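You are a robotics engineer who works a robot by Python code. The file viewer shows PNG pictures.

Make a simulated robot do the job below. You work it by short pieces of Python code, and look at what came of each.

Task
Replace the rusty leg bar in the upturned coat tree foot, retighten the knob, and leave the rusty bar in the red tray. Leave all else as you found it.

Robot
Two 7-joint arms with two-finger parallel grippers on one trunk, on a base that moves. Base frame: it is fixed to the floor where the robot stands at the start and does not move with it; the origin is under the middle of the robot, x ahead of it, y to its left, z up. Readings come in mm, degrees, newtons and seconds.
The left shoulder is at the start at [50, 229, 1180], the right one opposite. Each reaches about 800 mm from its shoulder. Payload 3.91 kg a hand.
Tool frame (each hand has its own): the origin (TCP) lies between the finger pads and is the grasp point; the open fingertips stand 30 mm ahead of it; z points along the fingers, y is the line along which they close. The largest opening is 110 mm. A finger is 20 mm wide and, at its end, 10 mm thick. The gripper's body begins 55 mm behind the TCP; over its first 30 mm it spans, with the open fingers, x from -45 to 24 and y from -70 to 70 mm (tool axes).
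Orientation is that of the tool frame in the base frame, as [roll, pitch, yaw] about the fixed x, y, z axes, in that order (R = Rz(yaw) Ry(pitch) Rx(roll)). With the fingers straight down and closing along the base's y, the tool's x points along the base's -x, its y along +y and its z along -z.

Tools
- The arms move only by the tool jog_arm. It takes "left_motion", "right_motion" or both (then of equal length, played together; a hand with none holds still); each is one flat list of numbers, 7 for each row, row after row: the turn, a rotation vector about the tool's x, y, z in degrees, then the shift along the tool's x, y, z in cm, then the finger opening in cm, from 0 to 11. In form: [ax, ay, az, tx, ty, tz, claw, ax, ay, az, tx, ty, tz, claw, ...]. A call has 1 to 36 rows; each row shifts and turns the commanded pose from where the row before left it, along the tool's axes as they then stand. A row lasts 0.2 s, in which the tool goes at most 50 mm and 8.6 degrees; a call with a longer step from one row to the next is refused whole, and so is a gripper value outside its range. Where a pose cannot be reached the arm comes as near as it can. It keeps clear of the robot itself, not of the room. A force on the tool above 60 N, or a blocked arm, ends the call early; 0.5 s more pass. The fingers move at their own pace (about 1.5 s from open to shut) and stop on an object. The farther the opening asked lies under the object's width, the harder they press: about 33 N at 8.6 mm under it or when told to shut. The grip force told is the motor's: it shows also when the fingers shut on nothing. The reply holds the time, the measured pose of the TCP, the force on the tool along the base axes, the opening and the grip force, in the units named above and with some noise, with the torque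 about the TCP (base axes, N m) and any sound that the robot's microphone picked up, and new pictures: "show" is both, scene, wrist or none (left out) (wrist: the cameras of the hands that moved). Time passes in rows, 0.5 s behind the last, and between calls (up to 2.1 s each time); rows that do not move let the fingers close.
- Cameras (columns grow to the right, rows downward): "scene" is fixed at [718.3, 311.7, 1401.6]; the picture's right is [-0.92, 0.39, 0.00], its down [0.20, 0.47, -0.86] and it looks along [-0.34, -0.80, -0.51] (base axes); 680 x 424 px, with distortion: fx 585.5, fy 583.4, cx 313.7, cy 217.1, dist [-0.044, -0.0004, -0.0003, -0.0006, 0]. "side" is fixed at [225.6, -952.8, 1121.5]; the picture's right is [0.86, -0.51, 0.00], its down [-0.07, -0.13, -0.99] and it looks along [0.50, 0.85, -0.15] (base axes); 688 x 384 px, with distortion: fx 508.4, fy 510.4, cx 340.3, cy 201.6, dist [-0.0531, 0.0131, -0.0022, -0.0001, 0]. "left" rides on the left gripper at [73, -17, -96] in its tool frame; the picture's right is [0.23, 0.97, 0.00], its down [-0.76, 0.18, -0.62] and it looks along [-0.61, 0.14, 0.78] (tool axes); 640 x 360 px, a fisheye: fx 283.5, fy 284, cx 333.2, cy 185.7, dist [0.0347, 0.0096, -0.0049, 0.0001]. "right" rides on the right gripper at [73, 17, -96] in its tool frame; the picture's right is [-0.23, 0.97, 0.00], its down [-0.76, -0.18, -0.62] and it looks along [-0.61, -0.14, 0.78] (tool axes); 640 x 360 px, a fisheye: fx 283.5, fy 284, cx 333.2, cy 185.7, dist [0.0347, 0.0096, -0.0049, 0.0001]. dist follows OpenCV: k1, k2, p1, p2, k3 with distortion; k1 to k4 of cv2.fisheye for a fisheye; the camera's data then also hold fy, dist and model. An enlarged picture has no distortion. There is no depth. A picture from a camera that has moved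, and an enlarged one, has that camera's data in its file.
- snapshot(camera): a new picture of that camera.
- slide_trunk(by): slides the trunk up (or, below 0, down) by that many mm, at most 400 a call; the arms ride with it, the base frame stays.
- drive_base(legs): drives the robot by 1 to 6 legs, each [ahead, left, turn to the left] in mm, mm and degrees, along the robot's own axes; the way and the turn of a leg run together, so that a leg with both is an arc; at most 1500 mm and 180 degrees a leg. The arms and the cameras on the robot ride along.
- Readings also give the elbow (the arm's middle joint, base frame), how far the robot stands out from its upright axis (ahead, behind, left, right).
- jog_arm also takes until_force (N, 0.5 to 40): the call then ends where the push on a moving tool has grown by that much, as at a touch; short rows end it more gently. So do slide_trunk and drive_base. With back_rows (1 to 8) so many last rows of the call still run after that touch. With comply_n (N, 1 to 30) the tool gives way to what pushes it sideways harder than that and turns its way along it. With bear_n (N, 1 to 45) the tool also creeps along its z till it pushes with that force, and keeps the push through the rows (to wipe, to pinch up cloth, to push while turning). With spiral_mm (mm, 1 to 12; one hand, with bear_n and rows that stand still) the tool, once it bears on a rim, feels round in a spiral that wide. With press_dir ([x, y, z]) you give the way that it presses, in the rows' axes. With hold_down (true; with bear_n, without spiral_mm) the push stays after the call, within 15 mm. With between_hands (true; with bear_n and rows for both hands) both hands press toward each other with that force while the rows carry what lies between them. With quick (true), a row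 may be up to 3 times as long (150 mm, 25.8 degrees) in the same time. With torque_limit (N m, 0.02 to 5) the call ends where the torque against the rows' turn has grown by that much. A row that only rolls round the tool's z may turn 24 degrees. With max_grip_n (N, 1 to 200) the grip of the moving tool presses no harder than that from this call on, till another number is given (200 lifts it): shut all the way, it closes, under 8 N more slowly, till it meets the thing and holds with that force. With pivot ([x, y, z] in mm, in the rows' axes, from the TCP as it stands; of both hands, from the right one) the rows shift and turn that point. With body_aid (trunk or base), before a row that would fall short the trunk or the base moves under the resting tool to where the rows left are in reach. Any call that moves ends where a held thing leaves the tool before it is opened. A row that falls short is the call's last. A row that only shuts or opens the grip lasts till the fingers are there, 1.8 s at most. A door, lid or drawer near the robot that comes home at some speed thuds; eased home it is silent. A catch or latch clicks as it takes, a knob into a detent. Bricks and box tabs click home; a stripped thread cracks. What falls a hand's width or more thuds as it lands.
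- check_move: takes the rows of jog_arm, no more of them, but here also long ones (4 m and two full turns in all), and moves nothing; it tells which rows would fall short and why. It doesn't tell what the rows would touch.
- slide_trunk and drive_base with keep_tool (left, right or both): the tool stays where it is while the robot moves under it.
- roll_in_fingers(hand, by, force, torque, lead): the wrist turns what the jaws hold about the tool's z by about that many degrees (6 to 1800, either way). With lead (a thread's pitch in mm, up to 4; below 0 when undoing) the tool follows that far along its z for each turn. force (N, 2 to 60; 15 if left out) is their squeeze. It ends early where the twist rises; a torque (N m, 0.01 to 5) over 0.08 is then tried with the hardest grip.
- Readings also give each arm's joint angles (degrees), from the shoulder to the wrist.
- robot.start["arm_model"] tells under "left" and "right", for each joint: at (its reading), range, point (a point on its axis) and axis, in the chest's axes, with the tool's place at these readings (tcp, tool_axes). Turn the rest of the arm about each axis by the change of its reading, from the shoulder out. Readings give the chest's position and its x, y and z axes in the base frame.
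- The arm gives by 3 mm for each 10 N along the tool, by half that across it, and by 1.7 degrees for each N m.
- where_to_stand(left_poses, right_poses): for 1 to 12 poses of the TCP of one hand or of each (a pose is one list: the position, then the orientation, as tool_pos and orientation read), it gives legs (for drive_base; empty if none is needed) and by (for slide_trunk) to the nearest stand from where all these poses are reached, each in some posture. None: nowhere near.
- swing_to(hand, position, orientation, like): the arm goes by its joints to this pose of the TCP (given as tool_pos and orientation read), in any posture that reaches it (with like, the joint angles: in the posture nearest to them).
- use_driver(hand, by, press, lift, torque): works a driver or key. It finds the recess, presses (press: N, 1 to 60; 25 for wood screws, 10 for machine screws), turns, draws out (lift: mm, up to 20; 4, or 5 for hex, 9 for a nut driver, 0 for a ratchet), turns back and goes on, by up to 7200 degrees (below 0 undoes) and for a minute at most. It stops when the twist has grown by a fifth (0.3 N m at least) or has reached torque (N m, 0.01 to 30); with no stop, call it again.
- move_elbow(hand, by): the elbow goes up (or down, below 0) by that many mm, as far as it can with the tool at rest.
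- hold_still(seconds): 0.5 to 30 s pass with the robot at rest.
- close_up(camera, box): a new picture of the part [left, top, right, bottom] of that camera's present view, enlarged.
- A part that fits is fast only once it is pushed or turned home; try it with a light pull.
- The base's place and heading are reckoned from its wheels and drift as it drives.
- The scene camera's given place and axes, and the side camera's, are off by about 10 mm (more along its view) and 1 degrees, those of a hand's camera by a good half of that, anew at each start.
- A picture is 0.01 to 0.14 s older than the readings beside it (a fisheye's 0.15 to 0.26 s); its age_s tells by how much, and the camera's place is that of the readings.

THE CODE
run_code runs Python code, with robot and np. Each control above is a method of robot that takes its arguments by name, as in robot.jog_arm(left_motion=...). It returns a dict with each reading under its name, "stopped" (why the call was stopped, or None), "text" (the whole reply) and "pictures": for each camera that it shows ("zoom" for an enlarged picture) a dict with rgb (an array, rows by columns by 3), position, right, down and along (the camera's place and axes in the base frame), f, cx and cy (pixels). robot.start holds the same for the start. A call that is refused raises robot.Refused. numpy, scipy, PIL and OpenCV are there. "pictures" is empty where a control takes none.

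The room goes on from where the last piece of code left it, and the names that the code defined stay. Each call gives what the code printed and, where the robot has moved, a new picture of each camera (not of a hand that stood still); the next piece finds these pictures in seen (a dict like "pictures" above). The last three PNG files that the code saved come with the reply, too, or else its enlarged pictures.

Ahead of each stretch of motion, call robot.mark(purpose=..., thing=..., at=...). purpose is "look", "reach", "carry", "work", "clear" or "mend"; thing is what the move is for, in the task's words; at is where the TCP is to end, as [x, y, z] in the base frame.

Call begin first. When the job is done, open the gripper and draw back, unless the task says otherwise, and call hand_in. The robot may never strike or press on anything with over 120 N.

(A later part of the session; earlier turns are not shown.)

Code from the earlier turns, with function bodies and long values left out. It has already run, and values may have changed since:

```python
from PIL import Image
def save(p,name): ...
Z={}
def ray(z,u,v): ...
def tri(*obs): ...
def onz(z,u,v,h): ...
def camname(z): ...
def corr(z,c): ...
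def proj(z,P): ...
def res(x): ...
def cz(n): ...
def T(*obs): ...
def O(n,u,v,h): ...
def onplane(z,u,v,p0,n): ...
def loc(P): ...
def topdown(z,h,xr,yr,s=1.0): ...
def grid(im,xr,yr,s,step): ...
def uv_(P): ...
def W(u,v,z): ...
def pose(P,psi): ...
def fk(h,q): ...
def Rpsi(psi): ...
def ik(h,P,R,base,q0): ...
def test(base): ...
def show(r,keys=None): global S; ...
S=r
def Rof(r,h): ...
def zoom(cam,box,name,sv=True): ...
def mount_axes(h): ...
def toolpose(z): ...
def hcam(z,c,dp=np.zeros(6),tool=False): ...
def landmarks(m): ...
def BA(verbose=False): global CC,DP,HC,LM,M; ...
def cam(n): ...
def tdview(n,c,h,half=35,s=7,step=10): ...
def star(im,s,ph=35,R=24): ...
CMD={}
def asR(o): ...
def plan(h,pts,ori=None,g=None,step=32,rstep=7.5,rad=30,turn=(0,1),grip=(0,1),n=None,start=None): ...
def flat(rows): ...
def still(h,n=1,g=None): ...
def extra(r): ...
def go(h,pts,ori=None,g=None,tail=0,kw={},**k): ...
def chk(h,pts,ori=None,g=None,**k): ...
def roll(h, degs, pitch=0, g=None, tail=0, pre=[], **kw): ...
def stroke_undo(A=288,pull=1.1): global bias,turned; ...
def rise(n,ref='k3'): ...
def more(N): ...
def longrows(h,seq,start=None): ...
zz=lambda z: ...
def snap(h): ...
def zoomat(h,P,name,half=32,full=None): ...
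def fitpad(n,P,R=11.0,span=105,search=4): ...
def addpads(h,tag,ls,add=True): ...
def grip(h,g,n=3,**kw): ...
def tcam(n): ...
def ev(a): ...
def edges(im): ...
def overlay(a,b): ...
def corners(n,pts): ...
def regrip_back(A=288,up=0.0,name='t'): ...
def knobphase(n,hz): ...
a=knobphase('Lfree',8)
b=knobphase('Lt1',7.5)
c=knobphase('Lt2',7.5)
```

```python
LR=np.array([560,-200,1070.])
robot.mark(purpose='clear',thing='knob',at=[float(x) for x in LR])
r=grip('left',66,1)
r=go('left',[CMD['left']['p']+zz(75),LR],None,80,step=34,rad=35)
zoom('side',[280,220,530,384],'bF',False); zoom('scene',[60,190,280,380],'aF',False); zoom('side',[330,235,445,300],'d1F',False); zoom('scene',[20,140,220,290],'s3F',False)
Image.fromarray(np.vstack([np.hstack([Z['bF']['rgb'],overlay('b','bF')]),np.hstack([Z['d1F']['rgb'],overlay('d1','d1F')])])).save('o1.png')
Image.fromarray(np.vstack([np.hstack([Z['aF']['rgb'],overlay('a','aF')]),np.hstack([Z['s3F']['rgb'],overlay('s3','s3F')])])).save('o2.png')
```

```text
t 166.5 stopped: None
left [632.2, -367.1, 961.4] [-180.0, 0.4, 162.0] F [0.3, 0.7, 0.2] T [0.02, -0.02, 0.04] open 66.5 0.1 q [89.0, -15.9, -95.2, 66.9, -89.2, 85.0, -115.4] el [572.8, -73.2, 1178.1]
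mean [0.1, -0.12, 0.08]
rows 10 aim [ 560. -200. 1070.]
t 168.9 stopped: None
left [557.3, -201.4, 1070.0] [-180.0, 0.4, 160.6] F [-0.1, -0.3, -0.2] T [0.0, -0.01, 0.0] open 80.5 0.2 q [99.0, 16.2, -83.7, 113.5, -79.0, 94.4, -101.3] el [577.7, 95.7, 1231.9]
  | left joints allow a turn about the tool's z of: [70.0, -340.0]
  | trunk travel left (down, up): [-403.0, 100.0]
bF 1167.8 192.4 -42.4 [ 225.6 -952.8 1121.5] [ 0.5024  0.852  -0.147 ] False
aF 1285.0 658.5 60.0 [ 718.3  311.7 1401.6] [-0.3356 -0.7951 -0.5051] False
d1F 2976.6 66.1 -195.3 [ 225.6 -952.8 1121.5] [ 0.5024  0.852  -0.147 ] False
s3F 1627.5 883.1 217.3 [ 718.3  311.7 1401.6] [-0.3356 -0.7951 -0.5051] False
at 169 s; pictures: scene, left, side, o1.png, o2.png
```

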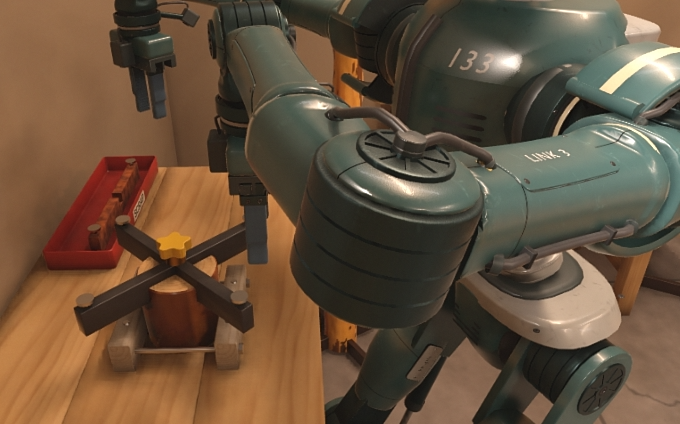

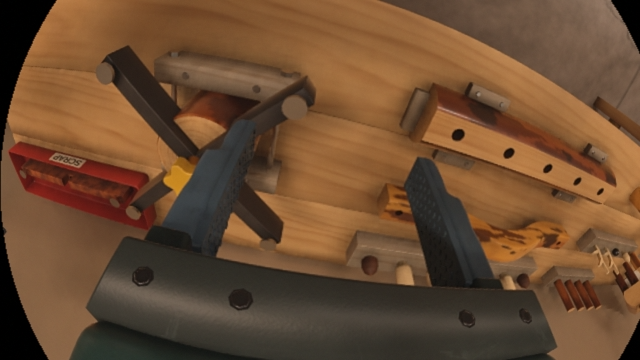

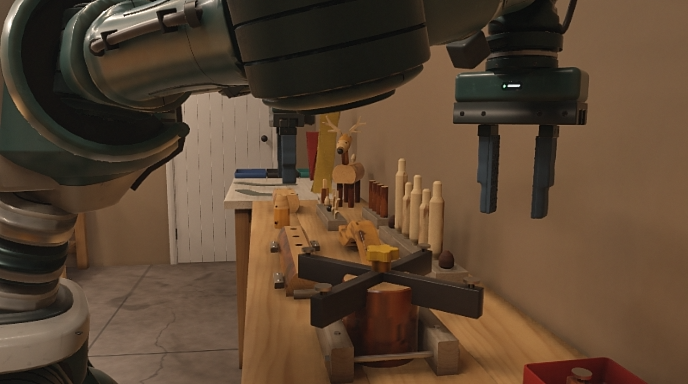

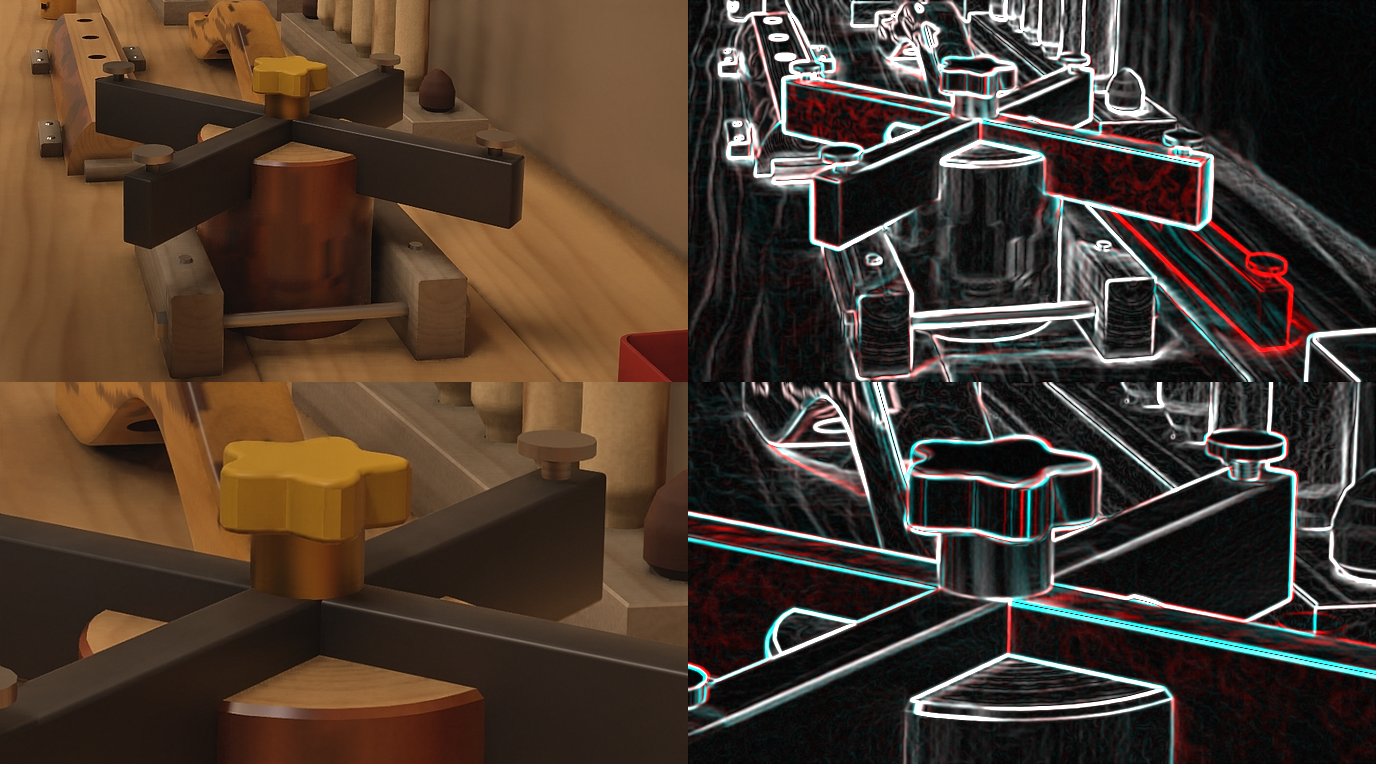

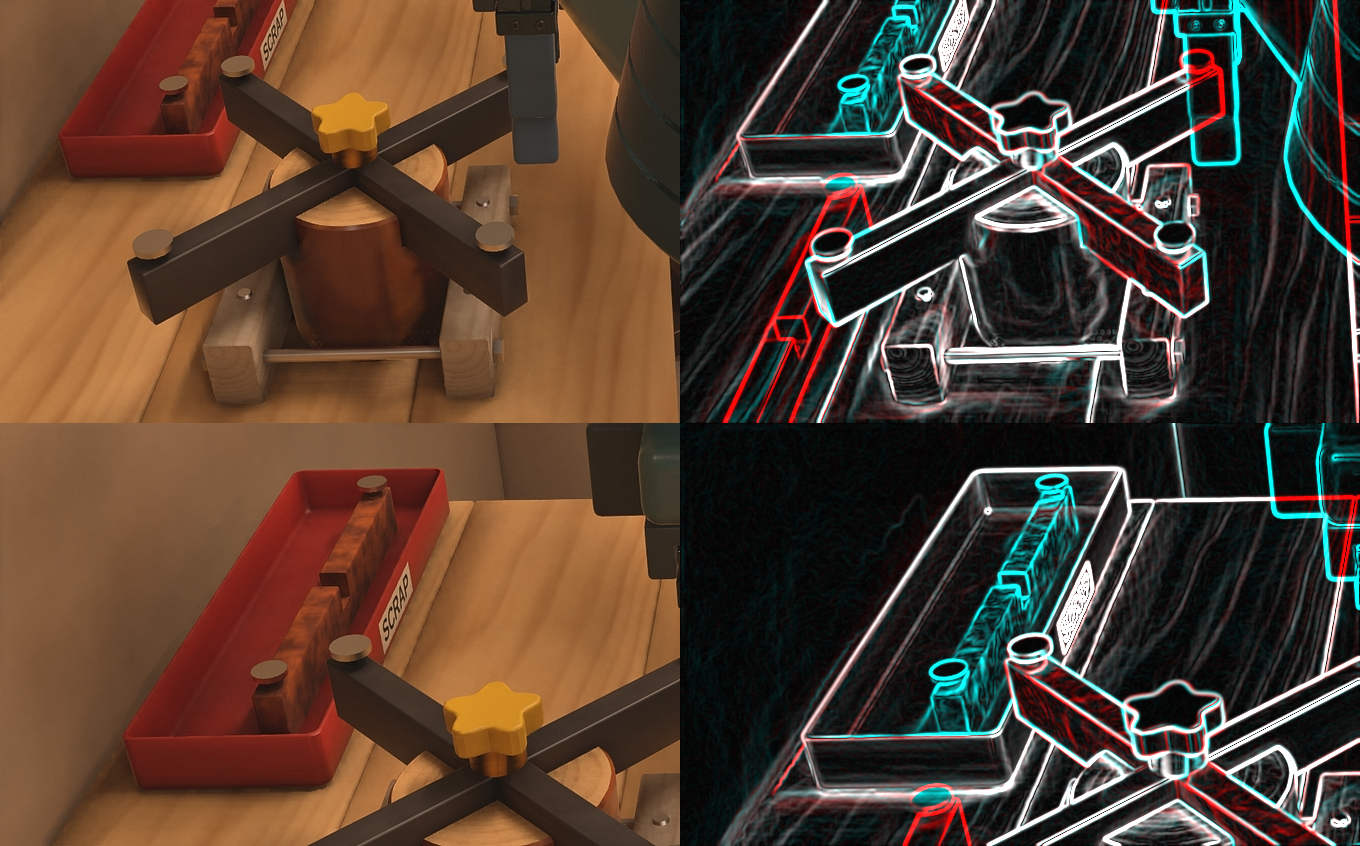

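Request:
hand_in()

```text
Handed in.
```

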